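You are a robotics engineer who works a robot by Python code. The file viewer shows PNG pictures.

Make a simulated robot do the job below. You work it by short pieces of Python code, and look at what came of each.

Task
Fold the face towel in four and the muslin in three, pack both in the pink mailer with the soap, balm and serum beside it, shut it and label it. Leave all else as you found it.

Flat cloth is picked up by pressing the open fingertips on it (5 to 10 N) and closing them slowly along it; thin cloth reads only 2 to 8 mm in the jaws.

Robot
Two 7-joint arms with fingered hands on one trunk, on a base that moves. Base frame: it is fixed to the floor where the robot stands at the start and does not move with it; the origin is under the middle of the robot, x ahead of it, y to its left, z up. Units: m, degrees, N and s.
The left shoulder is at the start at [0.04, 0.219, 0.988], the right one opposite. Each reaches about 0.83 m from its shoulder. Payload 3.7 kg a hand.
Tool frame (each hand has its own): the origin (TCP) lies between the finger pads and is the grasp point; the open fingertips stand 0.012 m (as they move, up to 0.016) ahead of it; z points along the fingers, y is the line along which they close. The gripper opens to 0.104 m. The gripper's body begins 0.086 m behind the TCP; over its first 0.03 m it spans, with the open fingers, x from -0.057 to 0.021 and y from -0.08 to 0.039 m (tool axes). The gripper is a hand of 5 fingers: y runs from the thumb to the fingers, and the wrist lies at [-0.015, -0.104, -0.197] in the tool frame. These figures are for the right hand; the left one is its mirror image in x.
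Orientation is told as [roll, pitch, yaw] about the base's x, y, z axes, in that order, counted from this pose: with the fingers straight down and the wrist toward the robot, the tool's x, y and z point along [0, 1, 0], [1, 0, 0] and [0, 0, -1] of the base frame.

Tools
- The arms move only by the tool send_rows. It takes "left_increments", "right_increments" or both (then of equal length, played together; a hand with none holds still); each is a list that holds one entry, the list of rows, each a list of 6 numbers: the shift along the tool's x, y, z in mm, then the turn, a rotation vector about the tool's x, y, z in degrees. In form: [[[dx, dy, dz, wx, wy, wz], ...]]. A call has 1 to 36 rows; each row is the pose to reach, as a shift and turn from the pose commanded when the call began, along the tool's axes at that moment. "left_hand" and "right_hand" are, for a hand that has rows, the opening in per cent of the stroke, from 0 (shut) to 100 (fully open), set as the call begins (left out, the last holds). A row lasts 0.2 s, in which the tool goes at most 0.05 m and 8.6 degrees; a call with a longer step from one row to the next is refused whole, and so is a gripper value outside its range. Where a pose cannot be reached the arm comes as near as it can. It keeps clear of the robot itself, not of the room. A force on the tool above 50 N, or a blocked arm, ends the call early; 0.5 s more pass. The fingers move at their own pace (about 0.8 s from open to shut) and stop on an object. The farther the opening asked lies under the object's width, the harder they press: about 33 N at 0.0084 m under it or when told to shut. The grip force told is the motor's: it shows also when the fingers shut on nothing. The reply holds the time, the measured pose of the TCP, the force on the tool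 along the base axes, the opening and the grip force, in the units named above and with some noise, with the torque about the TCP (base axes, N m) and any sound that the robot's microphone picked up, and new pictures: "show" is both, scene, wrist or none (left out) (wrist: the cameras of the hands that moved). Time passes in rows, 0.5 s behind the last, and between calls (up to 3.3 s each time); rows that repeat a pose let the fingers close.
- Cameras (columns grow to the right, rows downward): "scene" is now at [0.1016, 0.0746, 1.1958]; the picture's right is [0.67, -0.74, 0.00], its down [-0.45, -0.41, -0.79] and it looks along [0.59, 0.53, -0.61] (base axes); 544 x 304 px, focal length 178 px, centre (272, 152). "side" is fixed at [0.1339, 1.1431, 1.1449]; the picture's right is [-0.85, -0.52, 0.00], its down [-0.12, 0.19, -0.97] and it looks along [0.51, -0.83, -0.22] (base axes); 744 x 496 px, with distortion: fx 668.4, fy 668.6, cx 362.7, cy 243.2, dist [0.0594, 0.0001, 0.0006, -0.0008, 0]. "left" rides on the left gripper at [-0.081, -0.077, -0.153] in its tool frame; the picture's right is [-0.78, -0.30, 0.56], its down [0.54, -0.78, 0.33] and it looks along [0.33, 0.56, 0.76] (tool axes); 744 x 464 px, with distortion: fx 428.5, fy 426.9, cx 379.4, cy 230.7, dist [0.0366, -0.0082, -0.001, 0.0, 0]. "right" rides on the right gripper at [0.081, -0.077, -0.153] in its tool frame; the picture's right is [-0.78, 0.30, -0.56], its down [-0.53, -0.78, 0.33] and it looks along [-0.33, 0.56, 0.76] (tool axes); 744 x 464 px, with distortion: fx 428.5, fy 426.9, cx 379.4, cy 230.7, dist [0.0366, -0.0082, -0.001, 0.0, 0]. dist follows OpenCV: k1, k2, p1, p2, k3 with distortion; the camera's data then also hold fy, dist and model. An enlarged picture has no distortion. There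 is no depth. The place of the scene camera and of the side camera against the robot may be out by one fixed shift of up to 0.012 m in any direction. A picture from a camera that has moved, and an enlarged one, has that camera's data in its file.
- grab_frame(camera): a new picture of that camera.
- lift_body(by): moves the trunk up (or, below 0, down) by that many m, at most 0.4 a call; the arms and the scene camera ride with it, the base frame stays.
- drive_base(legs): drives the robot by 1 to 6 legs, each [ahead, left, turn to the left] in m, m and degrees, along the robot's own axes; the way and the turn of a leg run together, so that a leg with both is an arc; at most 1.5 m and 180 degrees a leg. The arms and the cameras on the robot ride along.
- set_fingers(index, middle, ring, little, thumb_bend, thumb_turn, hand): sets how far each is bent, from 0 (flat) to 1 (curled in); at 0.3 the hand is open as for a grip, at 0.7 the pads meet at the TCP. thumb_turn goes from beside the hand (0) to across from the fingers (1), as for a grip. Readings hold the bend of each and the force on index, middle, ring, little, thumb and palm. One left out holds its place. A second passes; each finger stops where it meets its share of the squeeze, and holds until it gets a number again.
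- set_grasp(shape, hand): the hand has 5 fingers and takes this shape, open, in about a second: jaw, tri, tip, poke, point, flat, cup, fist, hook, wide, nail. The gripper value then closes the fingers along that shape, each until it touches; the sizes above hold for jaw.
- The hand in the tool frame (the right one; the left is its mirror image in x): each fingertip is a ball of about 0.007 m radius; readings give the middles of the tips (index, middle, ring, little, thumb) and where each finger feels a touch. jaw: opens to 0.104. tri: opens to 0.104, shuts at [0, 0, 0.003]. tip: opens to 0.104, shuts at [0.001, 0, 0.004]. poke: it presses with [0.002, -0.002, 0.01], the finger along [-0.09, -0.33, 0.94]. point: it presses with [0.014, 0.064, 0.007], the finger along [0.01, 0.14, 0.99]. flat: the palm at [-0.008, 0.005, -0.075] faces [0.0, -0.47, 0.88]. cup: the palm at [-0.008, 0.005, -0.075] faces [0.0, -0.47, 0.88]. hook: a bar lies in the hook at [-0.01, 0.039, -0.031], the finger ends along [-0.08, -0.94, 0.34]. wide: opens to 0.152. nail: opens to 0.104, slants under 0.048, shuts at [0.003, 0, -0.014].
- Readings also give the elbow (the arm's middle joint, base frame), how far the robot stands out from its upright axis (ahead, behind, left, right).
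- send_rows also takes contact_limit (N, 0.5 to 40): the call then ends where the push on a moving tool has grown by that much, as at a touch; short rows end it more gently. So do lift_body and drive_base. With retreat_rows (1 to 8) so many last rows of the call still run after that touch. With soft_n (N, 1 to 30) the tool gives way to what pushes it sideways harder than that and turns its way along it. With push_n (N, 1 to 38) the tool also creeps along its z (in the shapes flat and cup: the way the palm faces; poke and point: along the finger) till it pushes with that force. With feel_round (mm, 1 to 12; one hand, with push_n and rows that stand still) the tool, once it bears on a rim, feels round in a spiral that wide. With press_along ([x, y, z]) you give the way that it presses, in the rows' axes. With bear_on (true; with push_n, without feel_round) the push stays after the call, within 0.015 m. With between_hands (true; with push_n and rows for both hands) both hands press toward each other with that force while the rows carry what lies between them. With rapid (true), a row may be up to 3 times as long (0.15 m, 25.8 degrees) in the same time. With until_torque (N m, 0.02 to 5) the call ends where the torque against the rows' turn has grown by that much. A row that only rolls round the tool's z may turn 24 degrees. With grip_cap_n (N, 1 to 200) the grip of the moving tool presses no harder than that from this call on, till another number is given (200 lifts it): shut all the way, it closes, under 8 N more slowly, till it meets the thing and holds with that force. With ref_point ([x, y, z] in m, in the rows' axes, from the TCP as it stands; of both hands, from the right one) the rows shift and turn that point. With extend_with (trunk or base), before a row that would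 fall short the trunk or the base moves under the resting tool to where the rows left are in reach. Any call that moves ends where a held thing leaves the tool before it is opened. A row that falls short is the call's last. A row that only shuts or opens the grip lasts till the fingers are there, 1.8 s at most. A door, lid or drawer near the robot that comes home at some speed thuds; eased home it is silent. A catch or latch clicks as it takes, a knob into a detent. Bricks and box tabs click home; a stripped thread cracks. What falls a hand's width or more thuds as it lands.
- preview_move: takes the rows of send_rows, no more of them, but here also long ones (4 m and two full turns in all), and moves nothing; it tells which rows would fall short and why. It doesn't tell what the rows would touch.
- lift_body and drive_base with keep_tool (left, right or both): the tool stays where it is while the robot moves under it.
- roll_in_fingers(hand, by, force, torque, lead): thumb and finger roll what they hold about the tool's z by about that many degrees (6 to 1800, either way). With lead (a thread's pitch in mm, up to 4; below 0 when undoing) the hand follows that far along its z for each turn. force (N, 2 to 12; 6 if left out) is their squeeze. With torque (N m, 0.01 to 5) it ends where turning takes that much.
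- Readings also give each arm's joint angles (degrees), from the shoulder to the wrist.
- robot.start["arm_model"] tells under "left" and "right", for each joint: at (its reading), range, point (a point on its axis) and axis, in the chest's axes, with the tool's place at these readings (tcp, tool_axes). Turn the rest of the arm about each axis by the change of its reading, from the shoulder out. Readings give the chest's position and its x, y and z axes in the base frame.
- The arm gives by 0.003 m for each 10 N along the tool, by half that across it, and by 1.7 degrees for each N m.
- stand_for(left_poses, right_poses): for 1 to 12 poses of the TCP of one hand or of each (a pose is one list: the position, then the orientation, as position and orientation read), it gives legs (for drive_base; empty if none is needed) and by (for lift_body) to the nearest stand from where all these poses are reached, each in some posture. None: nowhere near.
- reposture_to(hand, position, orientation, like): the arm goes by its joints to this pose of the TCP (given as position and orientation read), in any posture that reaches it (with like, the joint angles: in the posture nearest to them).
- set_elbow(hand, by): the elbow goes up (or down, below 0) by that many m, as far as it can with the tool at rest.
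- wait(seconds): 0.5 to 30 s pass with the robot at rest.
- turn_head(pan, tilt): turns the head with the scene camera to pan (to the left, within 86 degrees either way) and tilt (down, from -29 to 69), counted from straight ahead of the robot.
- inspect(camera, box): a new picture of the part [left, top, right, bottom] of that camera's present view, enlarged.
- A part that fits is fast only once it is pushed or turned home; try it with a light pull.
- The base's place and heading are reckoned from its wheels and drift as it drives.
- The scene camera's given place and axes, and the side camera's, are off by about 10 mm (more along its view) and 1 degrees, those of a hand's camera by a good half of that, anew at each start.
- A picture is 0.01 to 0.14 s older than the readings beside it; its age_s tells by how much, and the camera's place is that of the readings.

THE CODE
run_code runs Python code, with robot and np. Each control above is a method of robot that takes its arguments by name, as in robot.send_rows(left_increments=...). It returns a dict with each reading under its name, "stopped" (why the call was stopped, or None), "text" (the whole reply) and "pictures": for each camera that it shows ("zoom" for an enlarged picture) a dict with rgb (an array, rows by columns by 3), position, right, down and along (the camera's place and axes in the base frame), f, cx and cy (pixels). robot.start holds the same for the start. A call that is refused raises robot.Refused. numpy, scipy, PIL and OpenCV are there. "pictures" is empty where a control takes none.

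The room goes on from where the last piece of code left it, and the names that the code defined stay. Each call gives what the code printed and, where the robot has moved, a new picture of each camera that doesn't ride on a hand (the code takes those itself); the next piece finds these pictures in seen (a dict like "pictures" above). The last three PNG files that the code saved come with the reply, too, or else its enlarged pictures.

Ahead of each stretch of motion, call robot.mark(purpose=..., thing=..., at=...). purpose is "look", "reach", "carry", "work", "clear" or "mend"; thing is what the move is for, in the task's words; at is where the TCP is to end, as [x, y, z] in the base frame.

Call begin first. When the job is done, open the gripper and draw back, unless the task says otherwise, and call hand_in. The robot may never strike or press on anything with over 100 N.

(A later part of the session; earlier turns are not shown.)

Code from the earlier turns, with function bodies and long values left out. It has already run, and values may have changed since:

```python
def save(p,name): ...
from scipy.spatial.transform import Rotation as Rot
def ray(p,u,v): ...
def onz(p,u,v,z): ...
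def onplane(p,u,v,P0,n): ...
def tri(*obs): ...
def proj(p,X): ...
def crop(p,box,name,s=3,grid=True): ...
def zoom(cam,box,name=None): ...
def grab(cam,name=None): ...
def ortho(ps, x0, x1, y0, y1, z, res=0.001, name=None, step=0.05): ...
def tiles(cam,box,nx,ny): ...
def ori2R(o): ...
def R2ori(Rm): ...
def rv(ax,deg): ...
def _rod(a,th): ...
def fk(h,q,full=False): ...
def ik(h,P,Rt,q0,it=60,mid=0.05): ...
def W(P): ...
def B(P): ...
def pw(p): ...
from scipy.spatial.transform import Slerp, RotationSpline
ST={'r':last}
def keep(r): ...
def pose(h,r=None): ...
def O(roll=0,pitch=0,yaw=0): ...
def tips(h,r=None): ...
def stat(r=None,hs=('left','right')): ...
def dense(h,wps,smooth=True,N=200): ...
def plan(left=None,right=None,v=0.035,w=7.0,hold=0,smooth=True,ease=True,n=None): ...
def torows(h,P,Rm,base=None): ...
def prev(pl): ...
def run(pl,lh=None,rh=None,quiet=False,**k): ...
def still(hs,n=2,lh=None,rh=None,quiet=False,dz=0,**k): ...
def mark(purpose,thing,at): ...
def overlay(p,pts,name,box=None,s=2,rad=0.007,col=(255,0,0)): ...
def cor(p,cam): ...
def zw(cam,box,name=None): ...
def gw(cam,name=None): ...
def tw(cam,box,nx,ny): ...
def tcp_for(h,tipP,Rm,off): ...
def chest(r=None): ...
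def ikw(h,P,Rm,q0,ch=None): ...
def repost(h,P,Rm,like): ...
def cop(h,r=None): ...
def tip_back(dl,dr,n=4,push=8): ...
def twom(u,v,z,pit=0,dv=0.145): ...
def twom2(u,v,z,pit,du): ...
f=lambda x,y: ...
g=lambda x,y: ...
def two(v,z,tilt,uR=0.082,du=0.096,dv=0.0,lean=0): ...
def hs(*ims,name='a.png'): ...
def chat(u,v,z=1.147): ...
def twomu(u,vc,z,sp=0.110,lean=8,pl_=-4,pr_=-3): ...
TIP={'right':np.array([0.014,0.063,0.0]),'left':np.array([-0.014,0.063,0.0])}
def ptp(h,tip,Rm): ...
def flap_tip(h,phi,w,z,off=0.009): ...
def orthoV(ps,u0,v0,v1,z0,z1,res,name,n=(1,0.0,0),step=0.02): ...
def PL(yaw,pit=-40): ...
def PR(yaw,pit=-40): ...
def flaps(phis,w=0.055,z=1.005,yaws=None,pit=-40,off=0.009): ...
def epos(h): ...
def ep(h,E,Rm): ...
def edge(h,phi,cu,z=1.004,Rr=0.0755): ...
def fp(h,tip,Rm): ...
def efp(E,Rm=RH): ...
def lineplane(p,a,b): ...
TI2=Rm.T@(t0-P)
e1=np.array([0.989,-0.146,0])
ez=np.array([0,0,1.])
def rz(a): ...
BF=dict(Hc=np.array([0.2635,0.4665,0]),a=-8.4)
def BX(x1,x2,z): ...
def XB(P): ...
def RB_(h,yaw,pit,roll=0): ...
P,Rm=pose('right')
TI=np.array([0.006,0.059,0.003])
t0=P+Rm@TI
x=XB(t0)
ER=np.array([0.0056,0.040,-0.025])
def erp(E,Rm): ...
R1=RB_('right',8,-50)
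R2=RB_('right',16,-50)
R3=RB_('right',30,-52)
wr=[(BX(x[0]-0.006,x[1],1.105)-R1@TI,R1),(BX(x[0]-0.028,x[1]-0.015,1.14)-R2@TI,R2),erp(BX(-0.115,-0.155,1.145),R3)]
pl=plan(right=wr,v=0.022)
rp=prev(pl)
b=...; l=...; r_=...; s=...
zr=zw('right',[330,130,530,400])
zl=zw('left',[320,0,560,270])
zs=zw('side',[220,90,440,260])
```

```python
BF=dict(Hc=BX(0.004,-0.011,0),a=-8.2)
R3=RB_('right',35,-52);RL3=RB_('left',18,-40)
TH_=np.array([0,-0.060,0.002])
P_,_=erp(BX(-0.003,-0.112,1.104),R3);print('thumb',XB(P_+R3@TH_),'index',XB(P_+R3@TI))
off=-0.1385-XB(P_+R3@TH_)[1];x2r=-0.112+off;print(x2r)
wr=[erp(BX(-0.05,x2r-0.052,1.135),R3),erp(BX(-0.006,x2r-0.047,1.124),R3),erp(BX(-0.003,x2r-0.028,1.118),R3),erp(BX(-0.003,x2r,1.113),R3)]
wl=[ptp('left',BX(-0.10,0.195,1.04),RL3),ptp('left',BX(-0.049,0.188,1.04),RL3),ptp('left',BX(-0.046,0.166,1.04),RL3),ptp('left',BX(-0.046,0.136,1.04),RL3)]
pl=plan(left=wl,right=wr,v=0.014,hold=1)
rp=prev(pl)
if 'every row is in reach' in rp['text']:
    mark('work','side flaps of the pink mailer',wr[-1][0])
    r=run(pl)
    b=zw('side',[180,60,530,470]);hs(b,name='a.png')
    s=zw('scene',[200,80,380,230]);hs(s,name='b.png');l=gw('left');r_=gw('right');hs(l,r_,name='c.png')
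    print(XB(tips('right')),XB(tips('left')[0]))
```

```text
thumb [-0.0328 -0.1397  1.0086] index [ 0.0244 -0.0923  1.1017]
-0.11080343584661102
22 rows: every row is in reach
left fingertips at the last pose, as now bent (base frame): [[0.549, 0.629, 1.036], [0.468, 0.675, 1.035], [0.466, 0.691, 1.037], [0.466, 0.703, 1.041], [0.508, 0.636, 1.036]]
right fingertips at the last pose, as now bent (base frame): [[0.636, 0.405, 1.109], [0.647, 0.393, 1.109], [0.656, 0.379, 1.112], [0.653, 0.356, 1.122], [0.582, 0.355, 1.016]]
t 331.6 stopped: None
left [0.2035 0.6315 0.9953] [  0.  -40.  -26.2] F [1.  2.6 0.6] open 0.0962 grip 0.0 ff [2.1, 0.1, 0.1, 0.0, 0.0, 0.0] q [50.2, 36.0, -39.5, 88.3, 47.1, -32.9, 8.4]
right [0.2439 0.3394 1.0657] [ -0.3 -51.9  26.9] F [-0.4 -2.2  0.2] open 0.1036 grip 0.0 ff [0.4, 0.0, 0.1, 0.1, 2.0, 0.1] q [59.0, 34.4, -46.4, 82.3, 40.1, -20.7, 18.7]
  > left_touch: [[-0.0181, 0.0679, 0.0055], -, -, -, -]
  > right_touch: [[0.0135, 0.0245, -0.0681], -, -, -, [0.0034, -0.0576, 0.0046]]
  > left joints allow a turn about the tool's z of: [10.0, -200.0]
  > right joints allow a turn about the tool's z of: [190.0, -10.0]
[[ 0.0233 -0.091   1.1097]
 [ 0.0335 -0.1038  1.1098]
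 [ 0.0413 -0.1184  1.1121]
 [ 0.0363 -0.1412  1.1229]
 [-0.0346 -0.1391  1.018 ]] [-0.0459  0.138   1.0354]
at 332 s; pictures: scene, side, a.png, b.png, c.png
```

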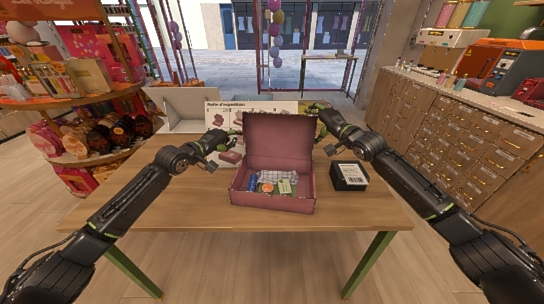

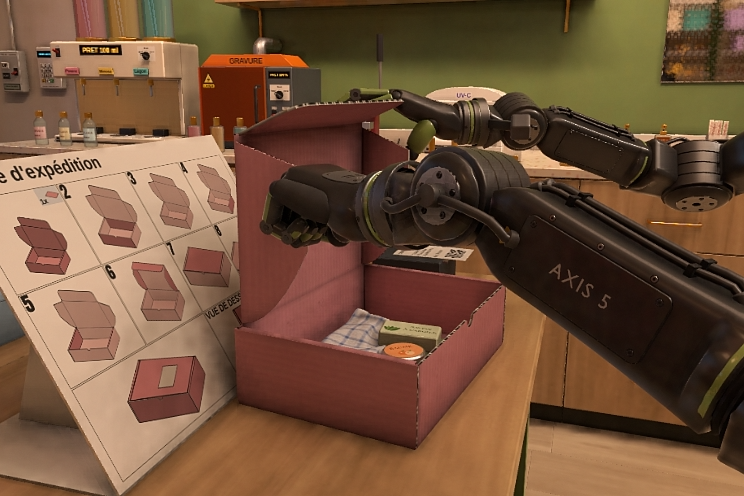

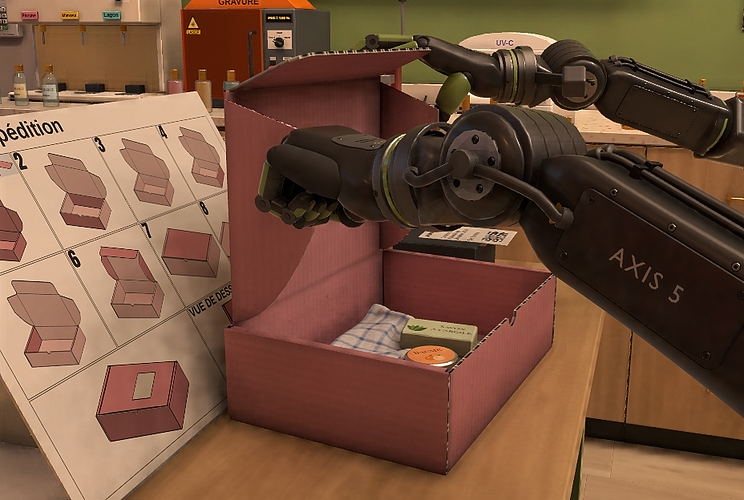

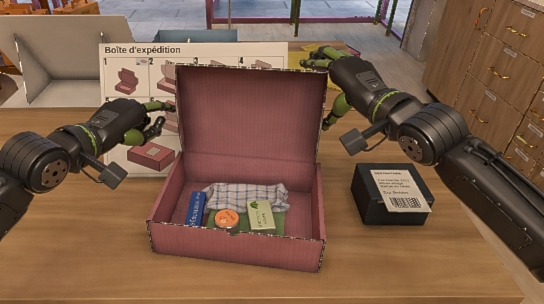

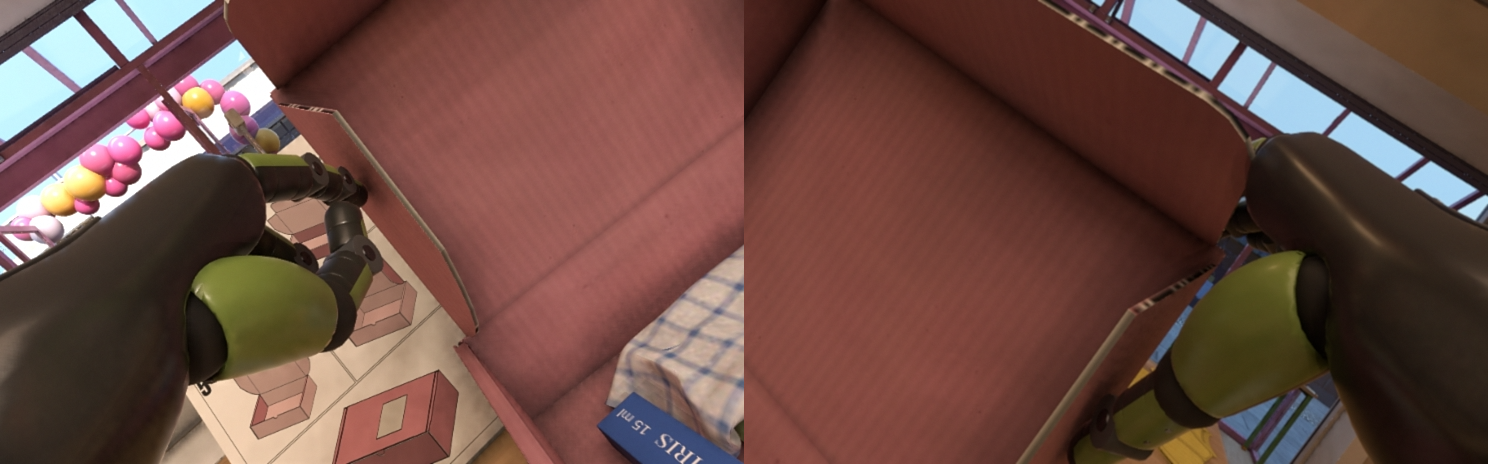

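```python
for nm,(p,a_,c_) in dict(L=(l,(333,111),(273,97)),R=(r_,(386,312),(471,266))).items():
    c=XB(onplane(p,*c_,BX(-0.002,0,0),rz(BF['a'])[:,0]));a=XB(onplane(p,*a_,BX(-0.0725,0,0),rz(BF['a'])[:,0]))
    print(nm,'crease',c,'tip',a,'phi',90+np.degrees(np.arctan2(abs(c[1])-abs(a[1]),0.0705)))
P,Rm=pose('right')
pl=plan(right=[(P+np.array([0,0,-0.018])+rz(BF['a'])@np.array([-0.002,0,0]),Rm)],v=0.003,ease=False)
mark('reach','lid of the pink mailer',P+np.array([0,0,-0.012]))
r=run(pl,contact_limit=3.0)
P,Rm=pose('right');print(XB(P+Rm@ER),XB(tips('right')))
s=zw('scene',[220,80,380,200]);hs(s,name='b.png');l=gw('left');r_=gw('right');hs(l,r_,name='c.png')
```

```text
L crease [-0.002   0.1399  1.1019] tip [-0.0725  0.1229  1.0721] phi 103.57293398183731
R crease [-0.002  -0.136   1.0996] tip [-0.0725 -0.1293  1.0756] phi 95.44379813279352
t 333.0 stopped: stopped in row 3 (right hand): the force on the tool changed by as much as was asked; the commanded pose now lies on the row's line, as far along as the tool got
right [0.2452 0.3375 1.0635] [ -0.2 -52.   26.9] F [ 0.5 -2.   2.3] open 0.098 grip 0.0 ff [2.3, 0.0, 0.0, 0.0, 1.5, 0.0] q [58.7, 34.5, -46.3, 82.2, 40.0, -20.3, 18.7]
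  > left_touch: [[-0.0191, 0.0674, 0.005], -, -, -, -]
  > right_touch: [[0.0087, 0.042, -0.0157], -, -, -, [0.0065, -0.0568, 0.0056]]
  > right joints allow a turn about the tool's z of: [190.0, -10.0]
  > stopped in row 3 (right hand): the force on the tool changed by as much as was asked; the commanded pose now lies on the row's line, as far along as the tool got
[-0.0029 -0.1118  1.1104] [[ 0.023  -0.0925  1.1058]
 [ 0.035  -0.1056  1.1076]
 [ 0.0428 -0.1201  1.1099]
 [ 0.0379 -0.1429  1.1207]
 [-0.033  -0.1387  1.0151]]
at 333 s; pictures: scene, side, b.png, c.png
```

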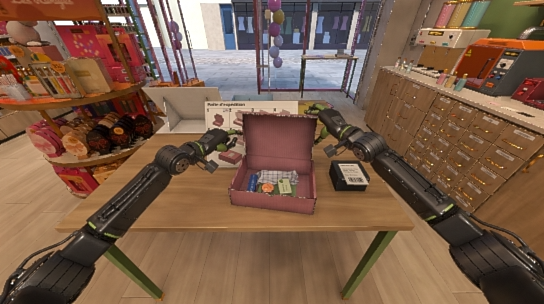

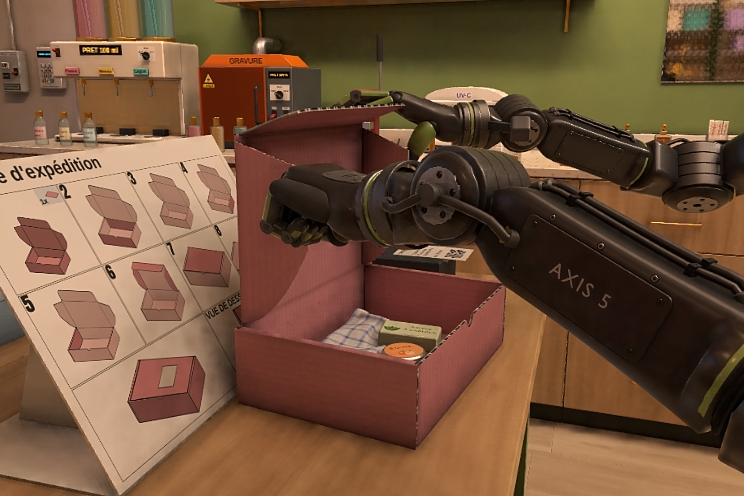

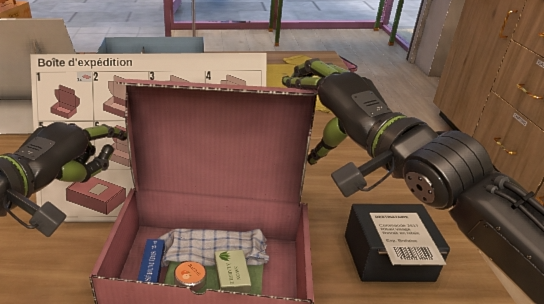

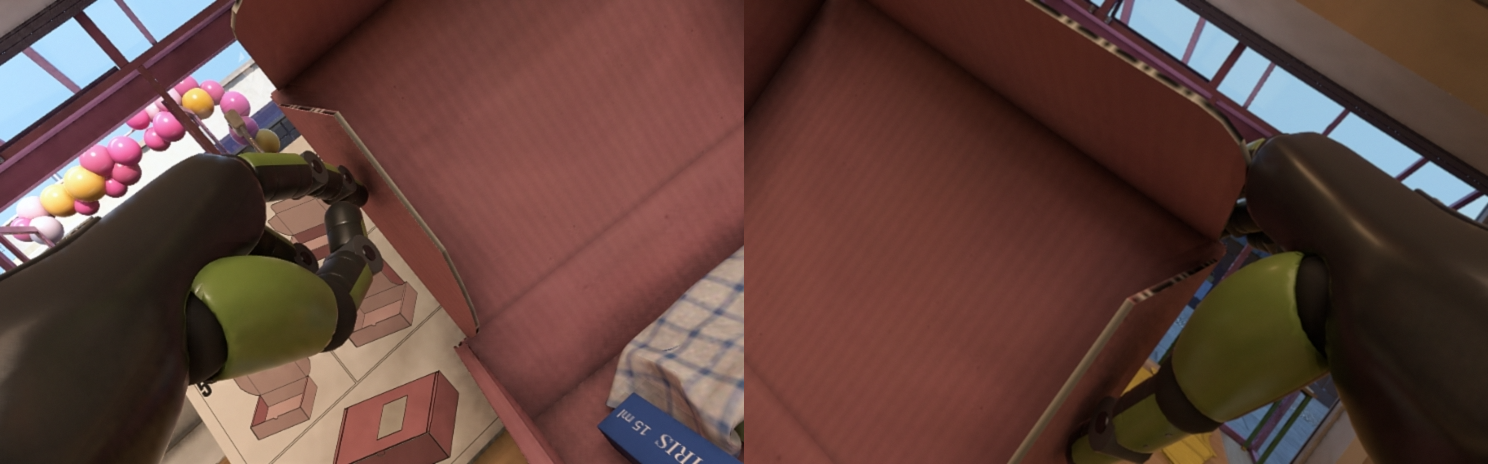

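```python
ZH=0.906
def ry(a): return Rot.from_euler('y',a,degrees=True).as_matrix()
def hinge_rot(xb,d,dr=0):   # box coords, close by d degrees
    q=np.array([xb[0],0,xb[2]-ZH]);q=q*(1+dr/np.linalg.norm(q));q=ry(-d)@q
    return np.array([q[0],xb[1],q[2]+ZH])
def Rbox(d): return rz(BF['a'])@ry(-d)@rz(-BF['a'])
P,Rm=pose('right');EC=np.array([0.0087,0.042,-0.0157]);c0=XB(P+Rm@EC)
Pl,Rl=pose('left');tl=XB(tips('left')[0]);TL=Rl.T@(tips('left')[0]-Pl);print(c0,tl)
wr=[];wl=[]
for d in (3,8,14,20,26,32,39):
    R_=Rbox(d*0.55)@Rm
    c=hinge_rot(c0,d,-0.002*min(1,d/3));c[1]+=0.002*min(1,d/8)
    wr.append((BX(*c)-R_@EC,R_))
    t=hinge_rot(tl,max(0,d-1.5));wl.append((BX(*t)-Rl@TL,Rl))
pl=plan(left=wl,right=wr,v=0.008,hold=1)
rp=prev(pl)
if 'every row is in reach' in rp['text']:
    mark('work','lid of the pink mailer',wr[-1][0])
    r=run(pl,contact_limit=9)
    b=zw('side',[180,100,530,470]);hs(b,name='a.png')
    s=zw('scene',[200,90,380,230]);hs(s,name='b.png');l=gw('left');r_=gw('right');hs(l,r_,name='c.png')
    print(XB(tips('right')),XB(tips('left')[0]))
```

```text
[ 0.0024 -0.1044  1.1062] [-0.0459  0.1375  1.0349]
20 rows: every row is in reach
left fingertips at the last pose, as now bent (base frame): [[0.481, 0.626, 0.98], [0.4, 0.671, 0.98], [0.398, 0.687, 0.982], [0.398, 0.699, 0.986], [0.44, 0.632, 0.981]]
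right fingertips at the last pose, as now bent (base frame): [[0.508, 0.399, 1.072], [0.519, 0.387, 1.074], [0.526, 0.373, 1.08], [0.52, 0.35, 1.088], [0.492, 0.352, 0.964]]
t 338.9 stopped: None
left [0.1337 0.642  0.941 ] [  0.  -40.  -26.2] F [-0.5  1.8 -0.5] open 0.0001 grip 0.0 ff [2.0, 0.0, 0.0, 0.0, 0.0, 0.0] q [33.7, 42.0, -34.0, 102.3, 37.9, -30.1, 15.3]
right [0.1358 0.3561 1.0228] [-32.5 -67.1  55.2] F [-1.1 -1.4  5.1] open 0.0901 grip 0.0 ff [4.6, 0.1, 0.0, 0.0, 1.3, 0.0] q [23.9, 28.3, -24.9, 104.6, 8.6, -6.4, 15.2]
  > left_touch: [[-0.0185, 0.0671, 0.0052], -, -, -, -]
  > right_touch: [[0.0088, 0.0425, -0.0136], -, -, -, [0.0061, -0.0529, 0.0049]]
  > left joints allow a turn about the tool's z of: [10.0, -100.0]
  > right joints allow a turn about the tool's z of: [40.0, -280.0]
[[-0.1053 -0.0916  1.0668]
 [-0.0951 -0.1031  1.0782]
 [-0.0887 -0.1176  1.0832]
 [-0.0972 -0.1405  1.0911]
 [-0.1241 -0.1355  0.9709]] [-0.1167  0.1379  0.9806]
at 339 s; pictures: scene, side, a.png, b.png, c.png
```

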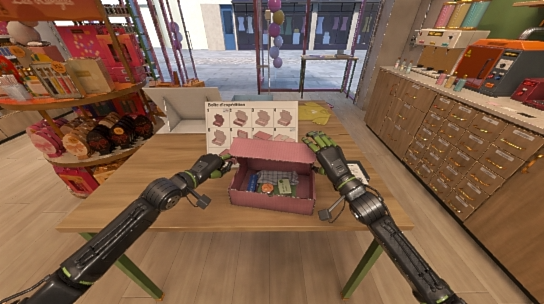

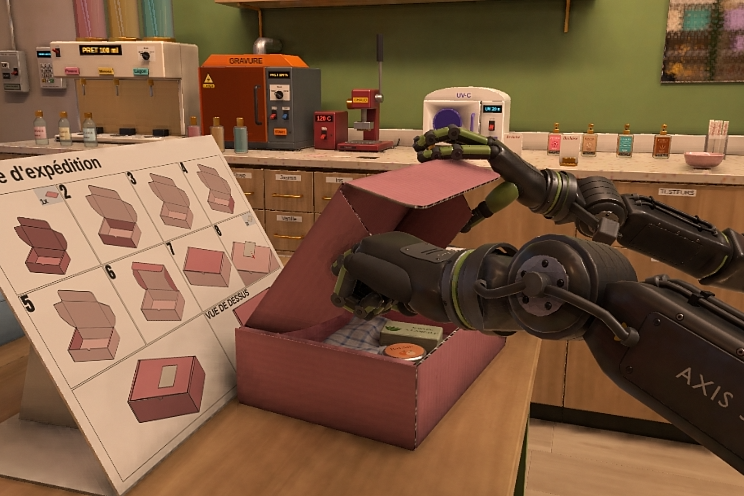

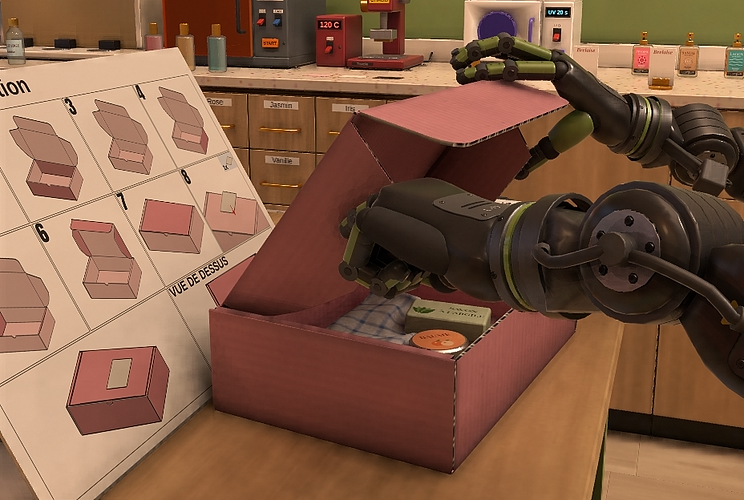

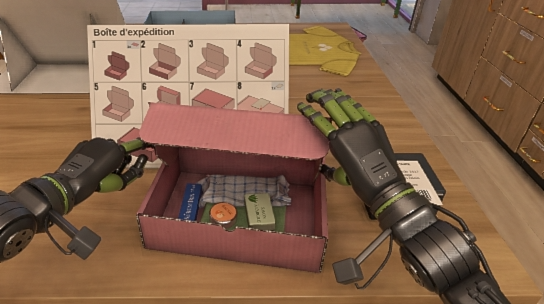

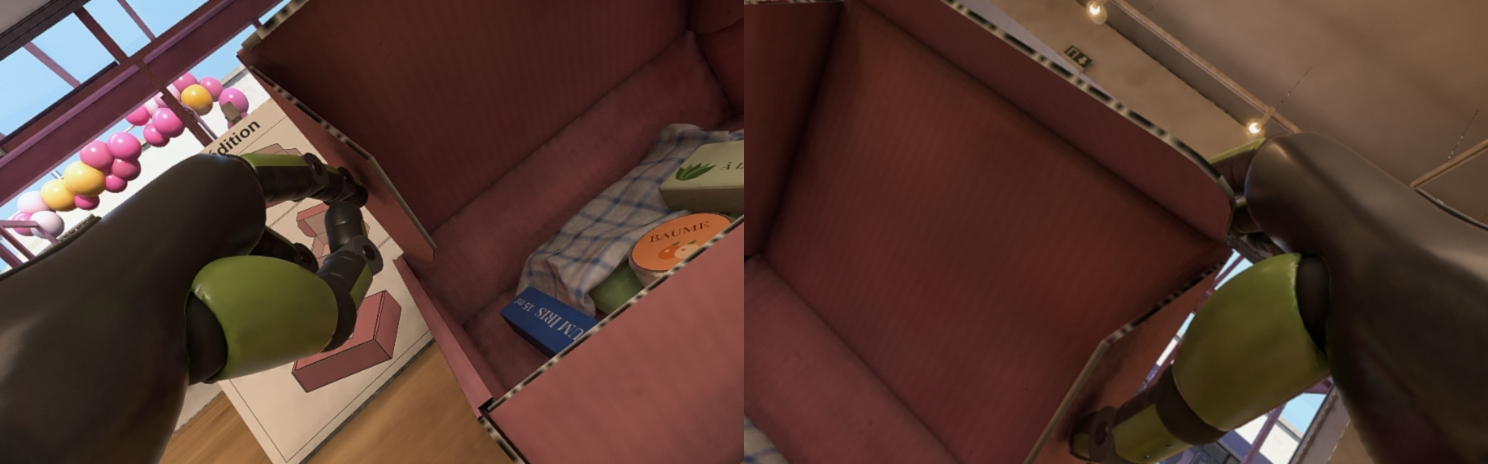

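```python
P,Rm=pose('right');EC=np.array([0.0088,0.0425,-0.0136]);c0=XB(P+Rm@EC)
print('contact',c0,'r',np.hypot(c0[0],c0[2]-ZH),'ang',np.degrees(np.arctan2(c0[2]-ZH,-c0[0])))
Pl,Rl=pose('left');tl=XB(tips('left')[0]);TL=Rl.T@(tips('left')[0]-Pl);print(TL)
TIP['left']=np.array([-0.0135,0.0605,0.0035])
Rend=RB_('right',45,-43);sl=Slerp([0,1],Rot.from_matrix([Rm,Rend]))
wr=[]
for d,f in ((2,0.15),(8,0.5),(14,0.8),(18.5,1.0)):
    R_=sl(f).as_matrix();c=hinge_rot(c0,d,0.001*f)
    wr.append((BX(*c)-R_@EC,R_));print(d,'thumb',XB(wr[-1][0]+R_@TH_),'tip',XB(wr[-1][0]+R_@TI))
RT=RB_('left',12,-35)
wl=[(BX(-0.135,0.160,0.985)-Rl@TL,Rl),ptp('left',BX(-0.24,0.152,1.0),RB_('left',16,-38)),ptp('left',BX(-0.252,0.05,1.012),RT),ptp('left',BX(-0.236,-0.012,1.016),RT)]
pl=plan(left=wl,right=wr,v=0.02,w=4,hold=1)
rp=prev(pl)
if 'every row is in reach' in rp['text']:
    mark('work','lid of the pink mailer',wr[-1][0])
    r=run(pl)
    b=zw('side',[200,150,560,470]);hs(b,name='a.png')
    s=zw('scene',[215,120,365,230]);hs(s,name='b.png');l=gw('left');r_=gw('right');hs(l,r_,name='c.png')
    print(XB(tips('right')),XB(tips('left')[0]))
```

```text
contact [-0.1231 -0.1006  1.0646] r 0.20077603526986273 ang 52.167242366517016
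[-0.0143  0.0619  0.0002]
2 thumb [-0.1354 -0.1385  0.9636] tip [-0.1101 -0.089   1.069 ]
8 thumb [-0.1655 -0.1439  0.954 ] tip [-0.1253 -0.0876  1.0511]
14 thumb [-0.1909 -0.1489  0.9443] tip [-0.1395 -0.0866  1.032 ]
18.5 thumb [-0.2072 -0.1523  0.9365] tip [-0.1494 -0.086   1.017 ]
24 rows: every row is in reach
left fingertips at the last pose, as now bent (base frame): [[0.371, 0.467, 1.019], [0.286, 0.504, 1.027], [0.283, 0.519, 1.029], [0.282, 0.532, 1.033], [0.33, 0.469, 1.024]]
right fingertips at the last pose, as now bent (base frame): [[0.46, 0.396, 1.006], [0.477, 0.389, 1.013], [0.488, 0.378, 1.016], [0.49, 0.356, 1.029], [0.41, 0.332, 0.937]]
t 347.2 stopped: None
left [-0.0118  0.5074  0.9834] [ -0.1 -34.9 -20.4] F [ 0.1 -0.7  0.3] open 0.0961 grip 0.0 ff [0.1, 0.0, 0.0, 0.0, 0.1, 0.1] q [28.0, 21.2, -40.0, 135.6, 1.6, -76.8, 34.1]
right [0.0744 0.3597 0.9755] [  0.1 -42.3  36.6] F [1.1 0.4 2.1] open 0.096 grip 0.0 ff [1.7, 0.0, 0.0, 0.0, 0.0, 0.0] q [35.1, 48.1, -39.5, 115.5, 37.5, -29.4, 22.6]
  > right_touch: [[0.0074, 0.0443, 0.0072], -, -, -, -]
  > left joints allow a turn about the tool's z of: [320.0, -50.0]
  > right joints allow a turn about the tool's z of: [120.0, -10.0]
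[[-0.1521 -0.0898  1.0049]
 [-0.1352 -0.0968  1.0123]
 [-0.1247 -0.1095  1.0148]
 [-0.1242 -0.1314  1.0283]
 [-0.2057 -0.1509  0.9349]] [-0.2349 -0.0127  1.0193]
at 348 s; pictures: scene, side, a.png, b.png, c.png
```

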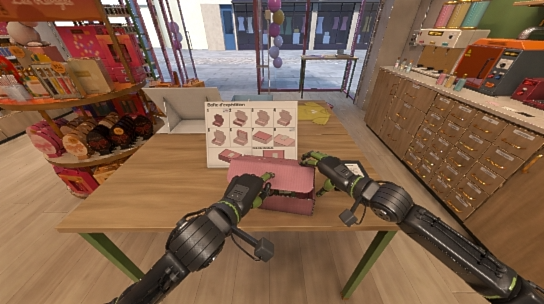

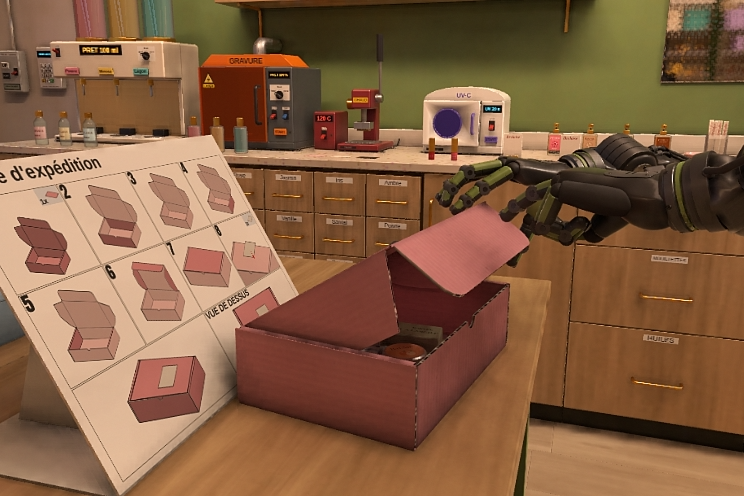

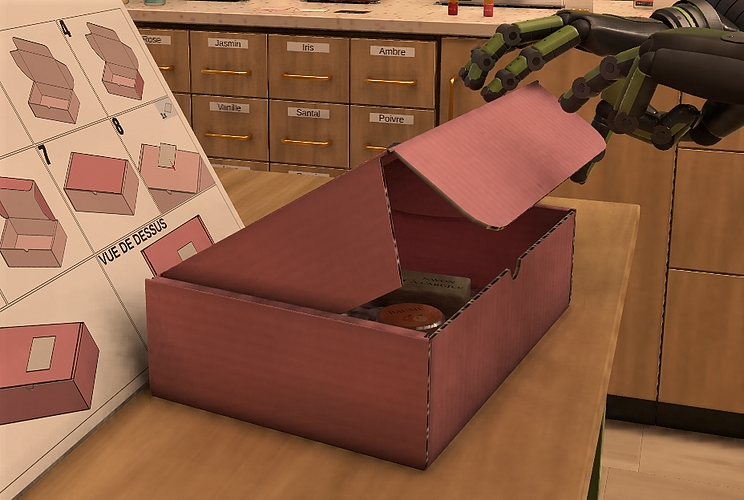

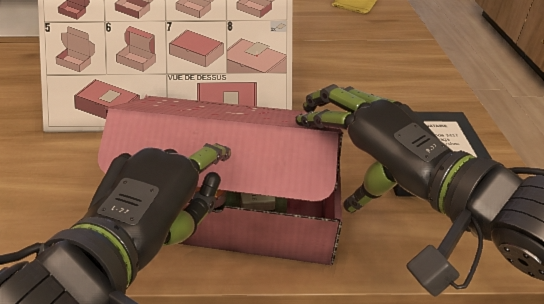

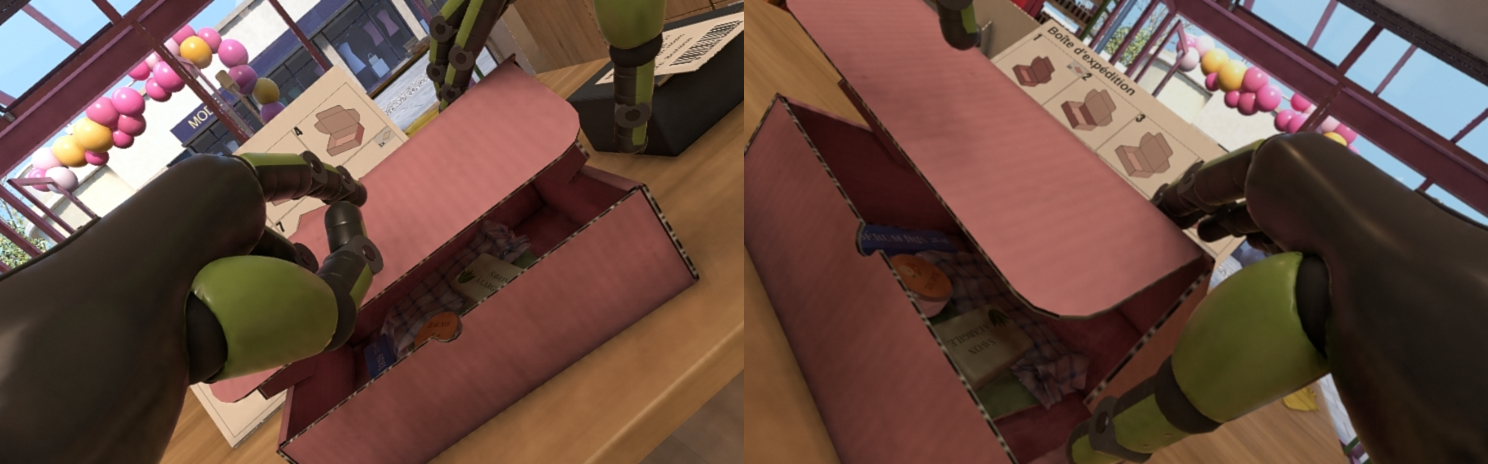

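```python
for nm,o in dict(FR=((l,643,186),(b,575,211)),FL=((l,279,447),(r_,36,95),(b,430,336)),ridgeR=((l,516,57),(r_,468,254),(b,536,83)),ridgeL=((b,388,151),(s,117,97)),notch=((l,447,341),(r_,117,247),(b,513,277)),
                 sideRtip=((l,590,154),(r_,341,396))).items():
    X,e=tri(*o);print(nm,'box',XB(X),e)
o,n=lineplane(l,(380,297),(560,163))
for x,y in ((110,80),(180,178),(250,278)): print('tuck edge',XB(onplane(r_,x,y,o,n)))
o,n=lineplane(l,(380,190),(500,72))
for x,y in ((260,62),(340,133),(440,228)): print('ridge',XB(onplane(r_,x,y,o,n)))
o,n=lineplane(l,(480,304),(630,194))
for x,y in ((50,117),(100,190),(180,300),(240,390)): print('rim',XB(onplane(r_,x,y,o,n)),XB(onz(r_,x,y,0.905)))
print(ST['r']['right_bend'])
```

```text
FR box [-0.2092 -0.1438  0.9024] [0.0016 0.0016]
FL box [-0.2046  0.1504  0.905 ] [0.0012 0.0028 0.0037]
ridgeR box [-0.1756 -0.1331  1.0099] [0.0018 0.0055 0.0037]
ridgeL box [-0.1621  0.1271  1.0103] [0.0093 0.0093]
notch box [-0.2059  0.0086  0.8945] [0.0017 0.0037 0.0036]
sideRtip box [-0.1868 -0.1353  0.9342] [0.0026 0.0026]
tuck edge [-0.1498  0.1867  0.9261]
tuck edge [-0.1818  0.0213  0.9388]
tuck edge [-0.2019 -0.0739  0.947 ]
ridge [-0.2787 -0.0977  1.0299]
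ridge [-0.2643 -0.1151  1.0281]
ridge [-0.2343 -0.1383  1.0231]
rim [-0.1773  0.1781  0.8832] [-0.2011  0.1278  0.905 ]
rim [-0.1743  0.0883  0.8814] [-0.2003  0.048   0.905 ]
rim [-0.1558 -0.0074  0.8692] [-0.1963 -0.0437  0.905 ]
rim [-0.1547 -0.0801  0.8686] [-0.196  -0.1012  0.905 ]
[0.37, 0.3, 0.3, 0.3, 0.34, 0.97]
at 348 s; pictures: none, as the robot has not moved
```

```python
P,Rm=pose('right');t0=tips('right')[0];TR=Rm.T@(t0-P);c0=XB(t0);print(TR)
Pl,Rl=pose('left');TIP['left']=Rl.T@(tips('left')[0]-Pl)
Rend=RB_('right',45,-33);sl=Slerp([0,1],Rot.from_matrix([Rm,Rend]))
wr=[]
for d,f in ((0.2,0.2),(1,0.6),(3,1.0)):
    R_=sl(f).as_matrix();c=hinge_rot(c0,d,-0.002*f);wr.append((BX(*c)-R_@TR,R_));print('thumb',XB(wr[-1][0]+R_@TH_))
wl=[ptp('left',BX(-0.216,-0.014,0.985),RT),ptp('left',BX(-0.2035,-0.014,0.969),RT),ptp('left',BX(-0.189,-0.014,0.954),RT)]
pl=plan(left=wl,right=wr,v=0.009,w=3,hold=2)
rp=prev(pl)
if 'every row is in reach' in rp['text']:
    mark('work','front flap of the pink mailer',wl[-1][0])
    r=run(pl)
    b=zw('side',[340,200,560,400]);hs(b,name='a.png')
    s=zw('scene',[215,130,365,230]);hs(s,name='b.png');l=gw('left');r_=gw('right');hs(l,r_,name='c.png')
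    print(XB(tips('right')),XB(tips('left')[0]))
```

```text
[0.0058 0.0489 0.0047]
thumb [-0.208  -0.1536  0.9356]
thumb [-0.2116 -0.1567  0.9387]
thumb [-0.2168 -0.1596  0.9388]
14 rows: every row is in reach
left fingertips at the last pose, as now bent (base frame): [[0.417, 0.469, 0.955], [0.332, 0.505, 0.961], [0.328, 0.521, 0.964], [0.327, 0.533, 0.968], [0.376, 0.471, 0.958]]
right fingertips at the last pose, as now bent (base frame): [[0.457, 0.396, 0.997], [0.474, 0.39, 1.002], [0.486, 0.379, 1.005], [0.49, 0.359, 1.021], [0.4, 0.322, 0.939]]
t 353.2 stopped: None
left [0.0329 0.4993 0.9184] [  0.1 -35.2 -20. ] F [-2.9  0.3  1.7] open 0.0001 grip 0.0 ff [2.7, 0.1, 0.1, 0.1, 0.0, 0.0] q [24.3, 21.6, -42.2, 121.9, -3.4, -60.5, 36.3]
right [0.0686 0.3575 0.9746] [  0.  -33.1  36.8] F [ 0.2 -0.4  0.3] open 0.097 grip 0.0 ff [0.0, 0.0, 0.0, 0.1, 0.1, 0.0] q [42.7, 49.0, -43.3, 116.0, 44.7, -40.8, 21.5]
  > left_mean force: [-2.49, 0.07, 1.56]
  > left_touch: [[-0.0107, 0.0682, 0.0047], -, -, -, -]
  > right_mean force: [0.09, -0.27, 0.06]
  > left joints allow a turn about the tool's z of: [300.0, -50.0]
  > right joints allow a turn about the tool's z of: [110.0, -200.0]
[[-0.1497 -0.0845  1.0041]
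 [-0.137  -0.0958  1.0035]
 [-0.1261 -0.1082  1.0063]
 [-0.1239 -0.1285  1.022 ]
 [-0.2154 -0.1596  0.9406]] [-0.1895 -0.014   0.9545]
at 354 s; pictures: scene, side, a.png, b.png, c.png
```

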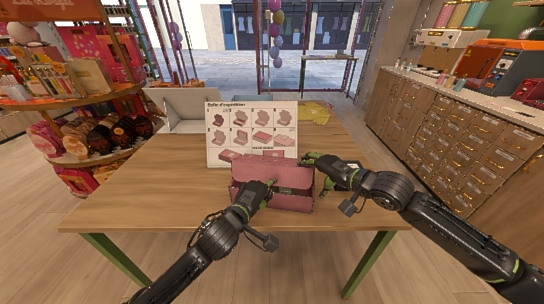

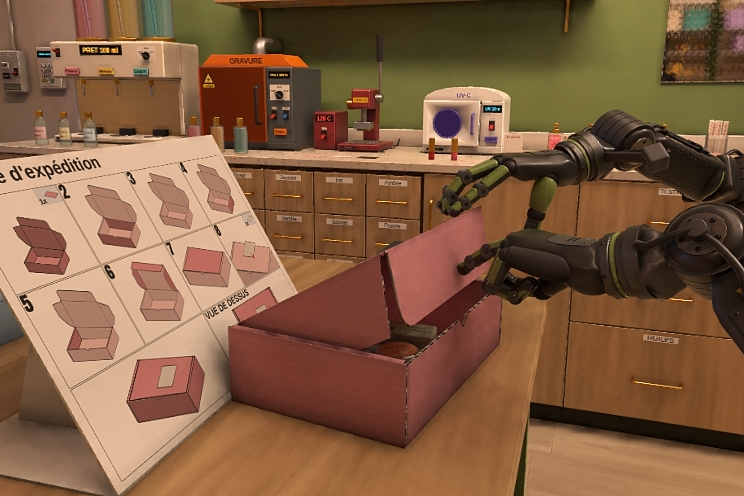

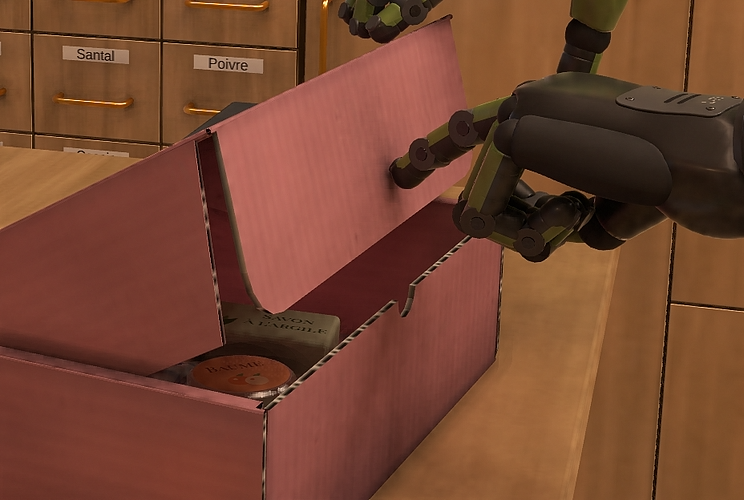

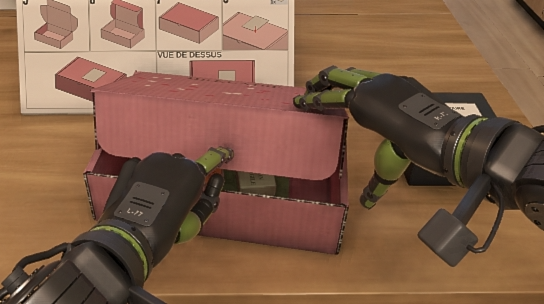

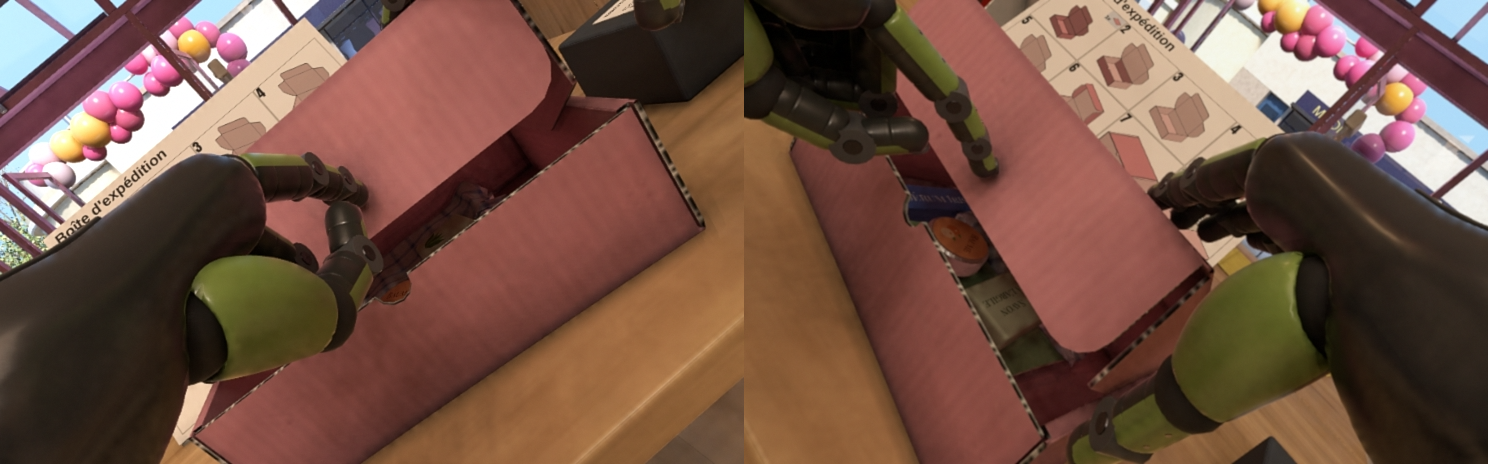

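```python
sd=zw('side',[180,280,330,440]);hs(sd,name='a.png')
for nm,o in dict(FR=((l,637,101),(r_,300,433)),FL=((l,192,437),(r_,47,150),(b,265,408)),ridgeR=((r_,467,268),(b,451,16),(s,348,107)),ridgeL=((b,210,133),(s,94,89)),notch=((l,397,300),(r_,165,214),(b,403,314))).items():
    X,e=tri(*o);print(nm,'box',XB(X),e)
e2v=rz(BF['a'])[:,1]
for x,y in ((210,133),(232,225),(250,290),(268,313),(265,408)): print(XB(onplane(b,x,y,BX(0,0.137 if y<400 else 0.153,0),e2v)))
for x,y in ((461,270),(350,350),(320,345),(300,433)): print('r',XB(onplane(r_,x,y,BX(0,-0.128 if y<400 else -0.145,0),e2v)))
```

```text
FR box [-0.1999 -0.1429  0.9082] [0.002 0.002]
FL box [-0.2016  0.1272  0.8854] [0.0279 0.0369 0.0151]
ridgeR box [-0.1669 -0.1343  1.007 ] [0.0007 0.0075 0.0078]
ridgeL box [-0.1646  0.1359  1.001 ] [0.0037 0.0037]
notch box [-0.1968  0.0068  0.8957] [0.0015 0.0034 0.0047]
[-0.1675  0.137   0.9985]
[-0.1768  0.137   0.9645]
[-0.1844  0.137   0.9404]
[-0.1918  0.137   0.9327]
[-0.1982  0.153   0.9024]
r [-0.1472 -0.128   0.9978]
r [-0.1861 -0.128   0.9464]
r [-0.2198 -0.128   0.9607]
r [-0.2137 -0.145   0.9249]
at 356 s; pictures: a.png
```

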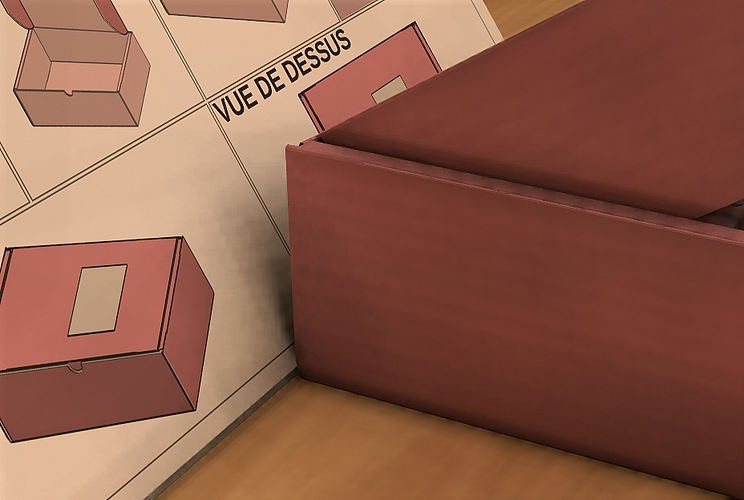

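```python
BF['Hc']=BX(0.009,0.001,0)
P,Rm=pose('right');t0=tips('right')[0];TR=Rm.T@(t0-P);c0=XB(t0);print(TR,c0)
Pl,Rl=pose('left');tl=XB(tips('left')[0]);print(tl)
def pol(r_,a,x2): return BX(-r_*np.cos(np.radians(a)),x2,ZH+r_*np.sin(np.radians(a)))
Rend=RB_('right',43,-25);sl=Slerp([0,1],Rot.from_matrix([Rm,Rend]))
wr=[]
for rr,a,f in ((0.184,29.8,0.1),(0.181,26,0.5),(0.179,22.0,0.85),(0.177,16.5,1.0)):
    R_=sl(f).as_matrix();wr.append((pol(rr,a,c0[1])-R_@TR,R_));print('thumb',XB(wr[-1][0]+R_@TH_))
wl=[(Pl+BX(*d)-BF['Hc'],Rl) for d in ([0,0,-0.002],[-0.0005,0,-0.012],[-0.002,0,-0.0225],[-0.012,0,-0.027])]
pl=plan(left=wl,right=wr,v=0.005,w=3,hold=2)
rp=prev(pl)
if 'every row is in reach' in rp['text']:
    mark('work','lid of the pink mailer',wr[-1][0])
    r=run(pl,contact_limit=7)
    b=zw('side',[200,200,560,460]);hs(b,name='a.png')
    s=zw('scene',[215,130,365,230]);hs(s,name='b.png');l=gw('left');r_=gw('right');hs(l,r_,name='c.png')
    print(XB(tips('right')),XB(tips('left')[0]))
```

```text
[0.006  0.0586 0.003 ] [-0.1587 -0.0855  1.0041]
[-0.1985 -0.015   0.9545]
thumb [-0.227  -0.1608  0.9349]
thumb [-0.2335 -0.1622  0.9286]
thumb [-0.2396 -0.1631  0.9216]
thumb [-0.2445 -0.1635  0.9071]
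16 rows: every row is in reach
left fingertips at the last pose, as now bent (base frame): [[0.405, 0.468, 0.928], [0.32, 0.505, 0.934], [0.316, 0.52, 0.937], [0.315, 0.533, 0.941], [0.363, 0.47, 0.931]]
right fingertips at the last pose, as now bent (base frame): [[0.45, 0.4, 0.956], [0.463, 0.389, 0.954], [0.474, 0.378, 0.958], [0.479, 0.359, 0.975], [0.38, 0.317, 0.906]]
t 359.5 stopped: None
left [0.0216 0.5017 0.8906] [ -0.  -34.9 -19.9] F [-0.6 -0.5 -0.9] open 0.0001 grip 0.0 ff [0.0, 0.0, 0.1, 0.0, 0.0, 0.1] q [19.8, 22.3, -42.6, 121.6, -7.0, -56.9, 37.4]
right [0.0533 0.3588 0.9343] [  0.1 -25.3  34.7] F [0.5 0.9 0.8] open 0.096 grip 0.1 ff [2.0, 0.0, 0.0, 0.0, 0.1, 0.0] q [42.6, 47.9, -46.8, 117.0, 41.1, -47.9, 25.7]
  > left_mean force: [0.0, -0.24, 0.16]
  > right_mean force: [0.51, 0.89, 1.86]
  > right_touch: [[0.0065, 0.047, 0.0091], -, -, -, -]
  > left joints allow a turn about the tool's z of: [300.0, -50.0]
  > right joints allow a turn about the tool's z of: [100.0, -200.0]
[[-0.1754 -0.0905  0.9517]
 [-0.1578 -0.0971  0.9559]
 [-0.1471 -0.1096  0.9588]
 [-0.144  -0.1284  0.976 ]
 [-0.2437 -0.1623  0.9075]] [-0.209  -0.014   0.9282]
at 360 s; pictures: scene, side, a.png, b.png, c.png
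```

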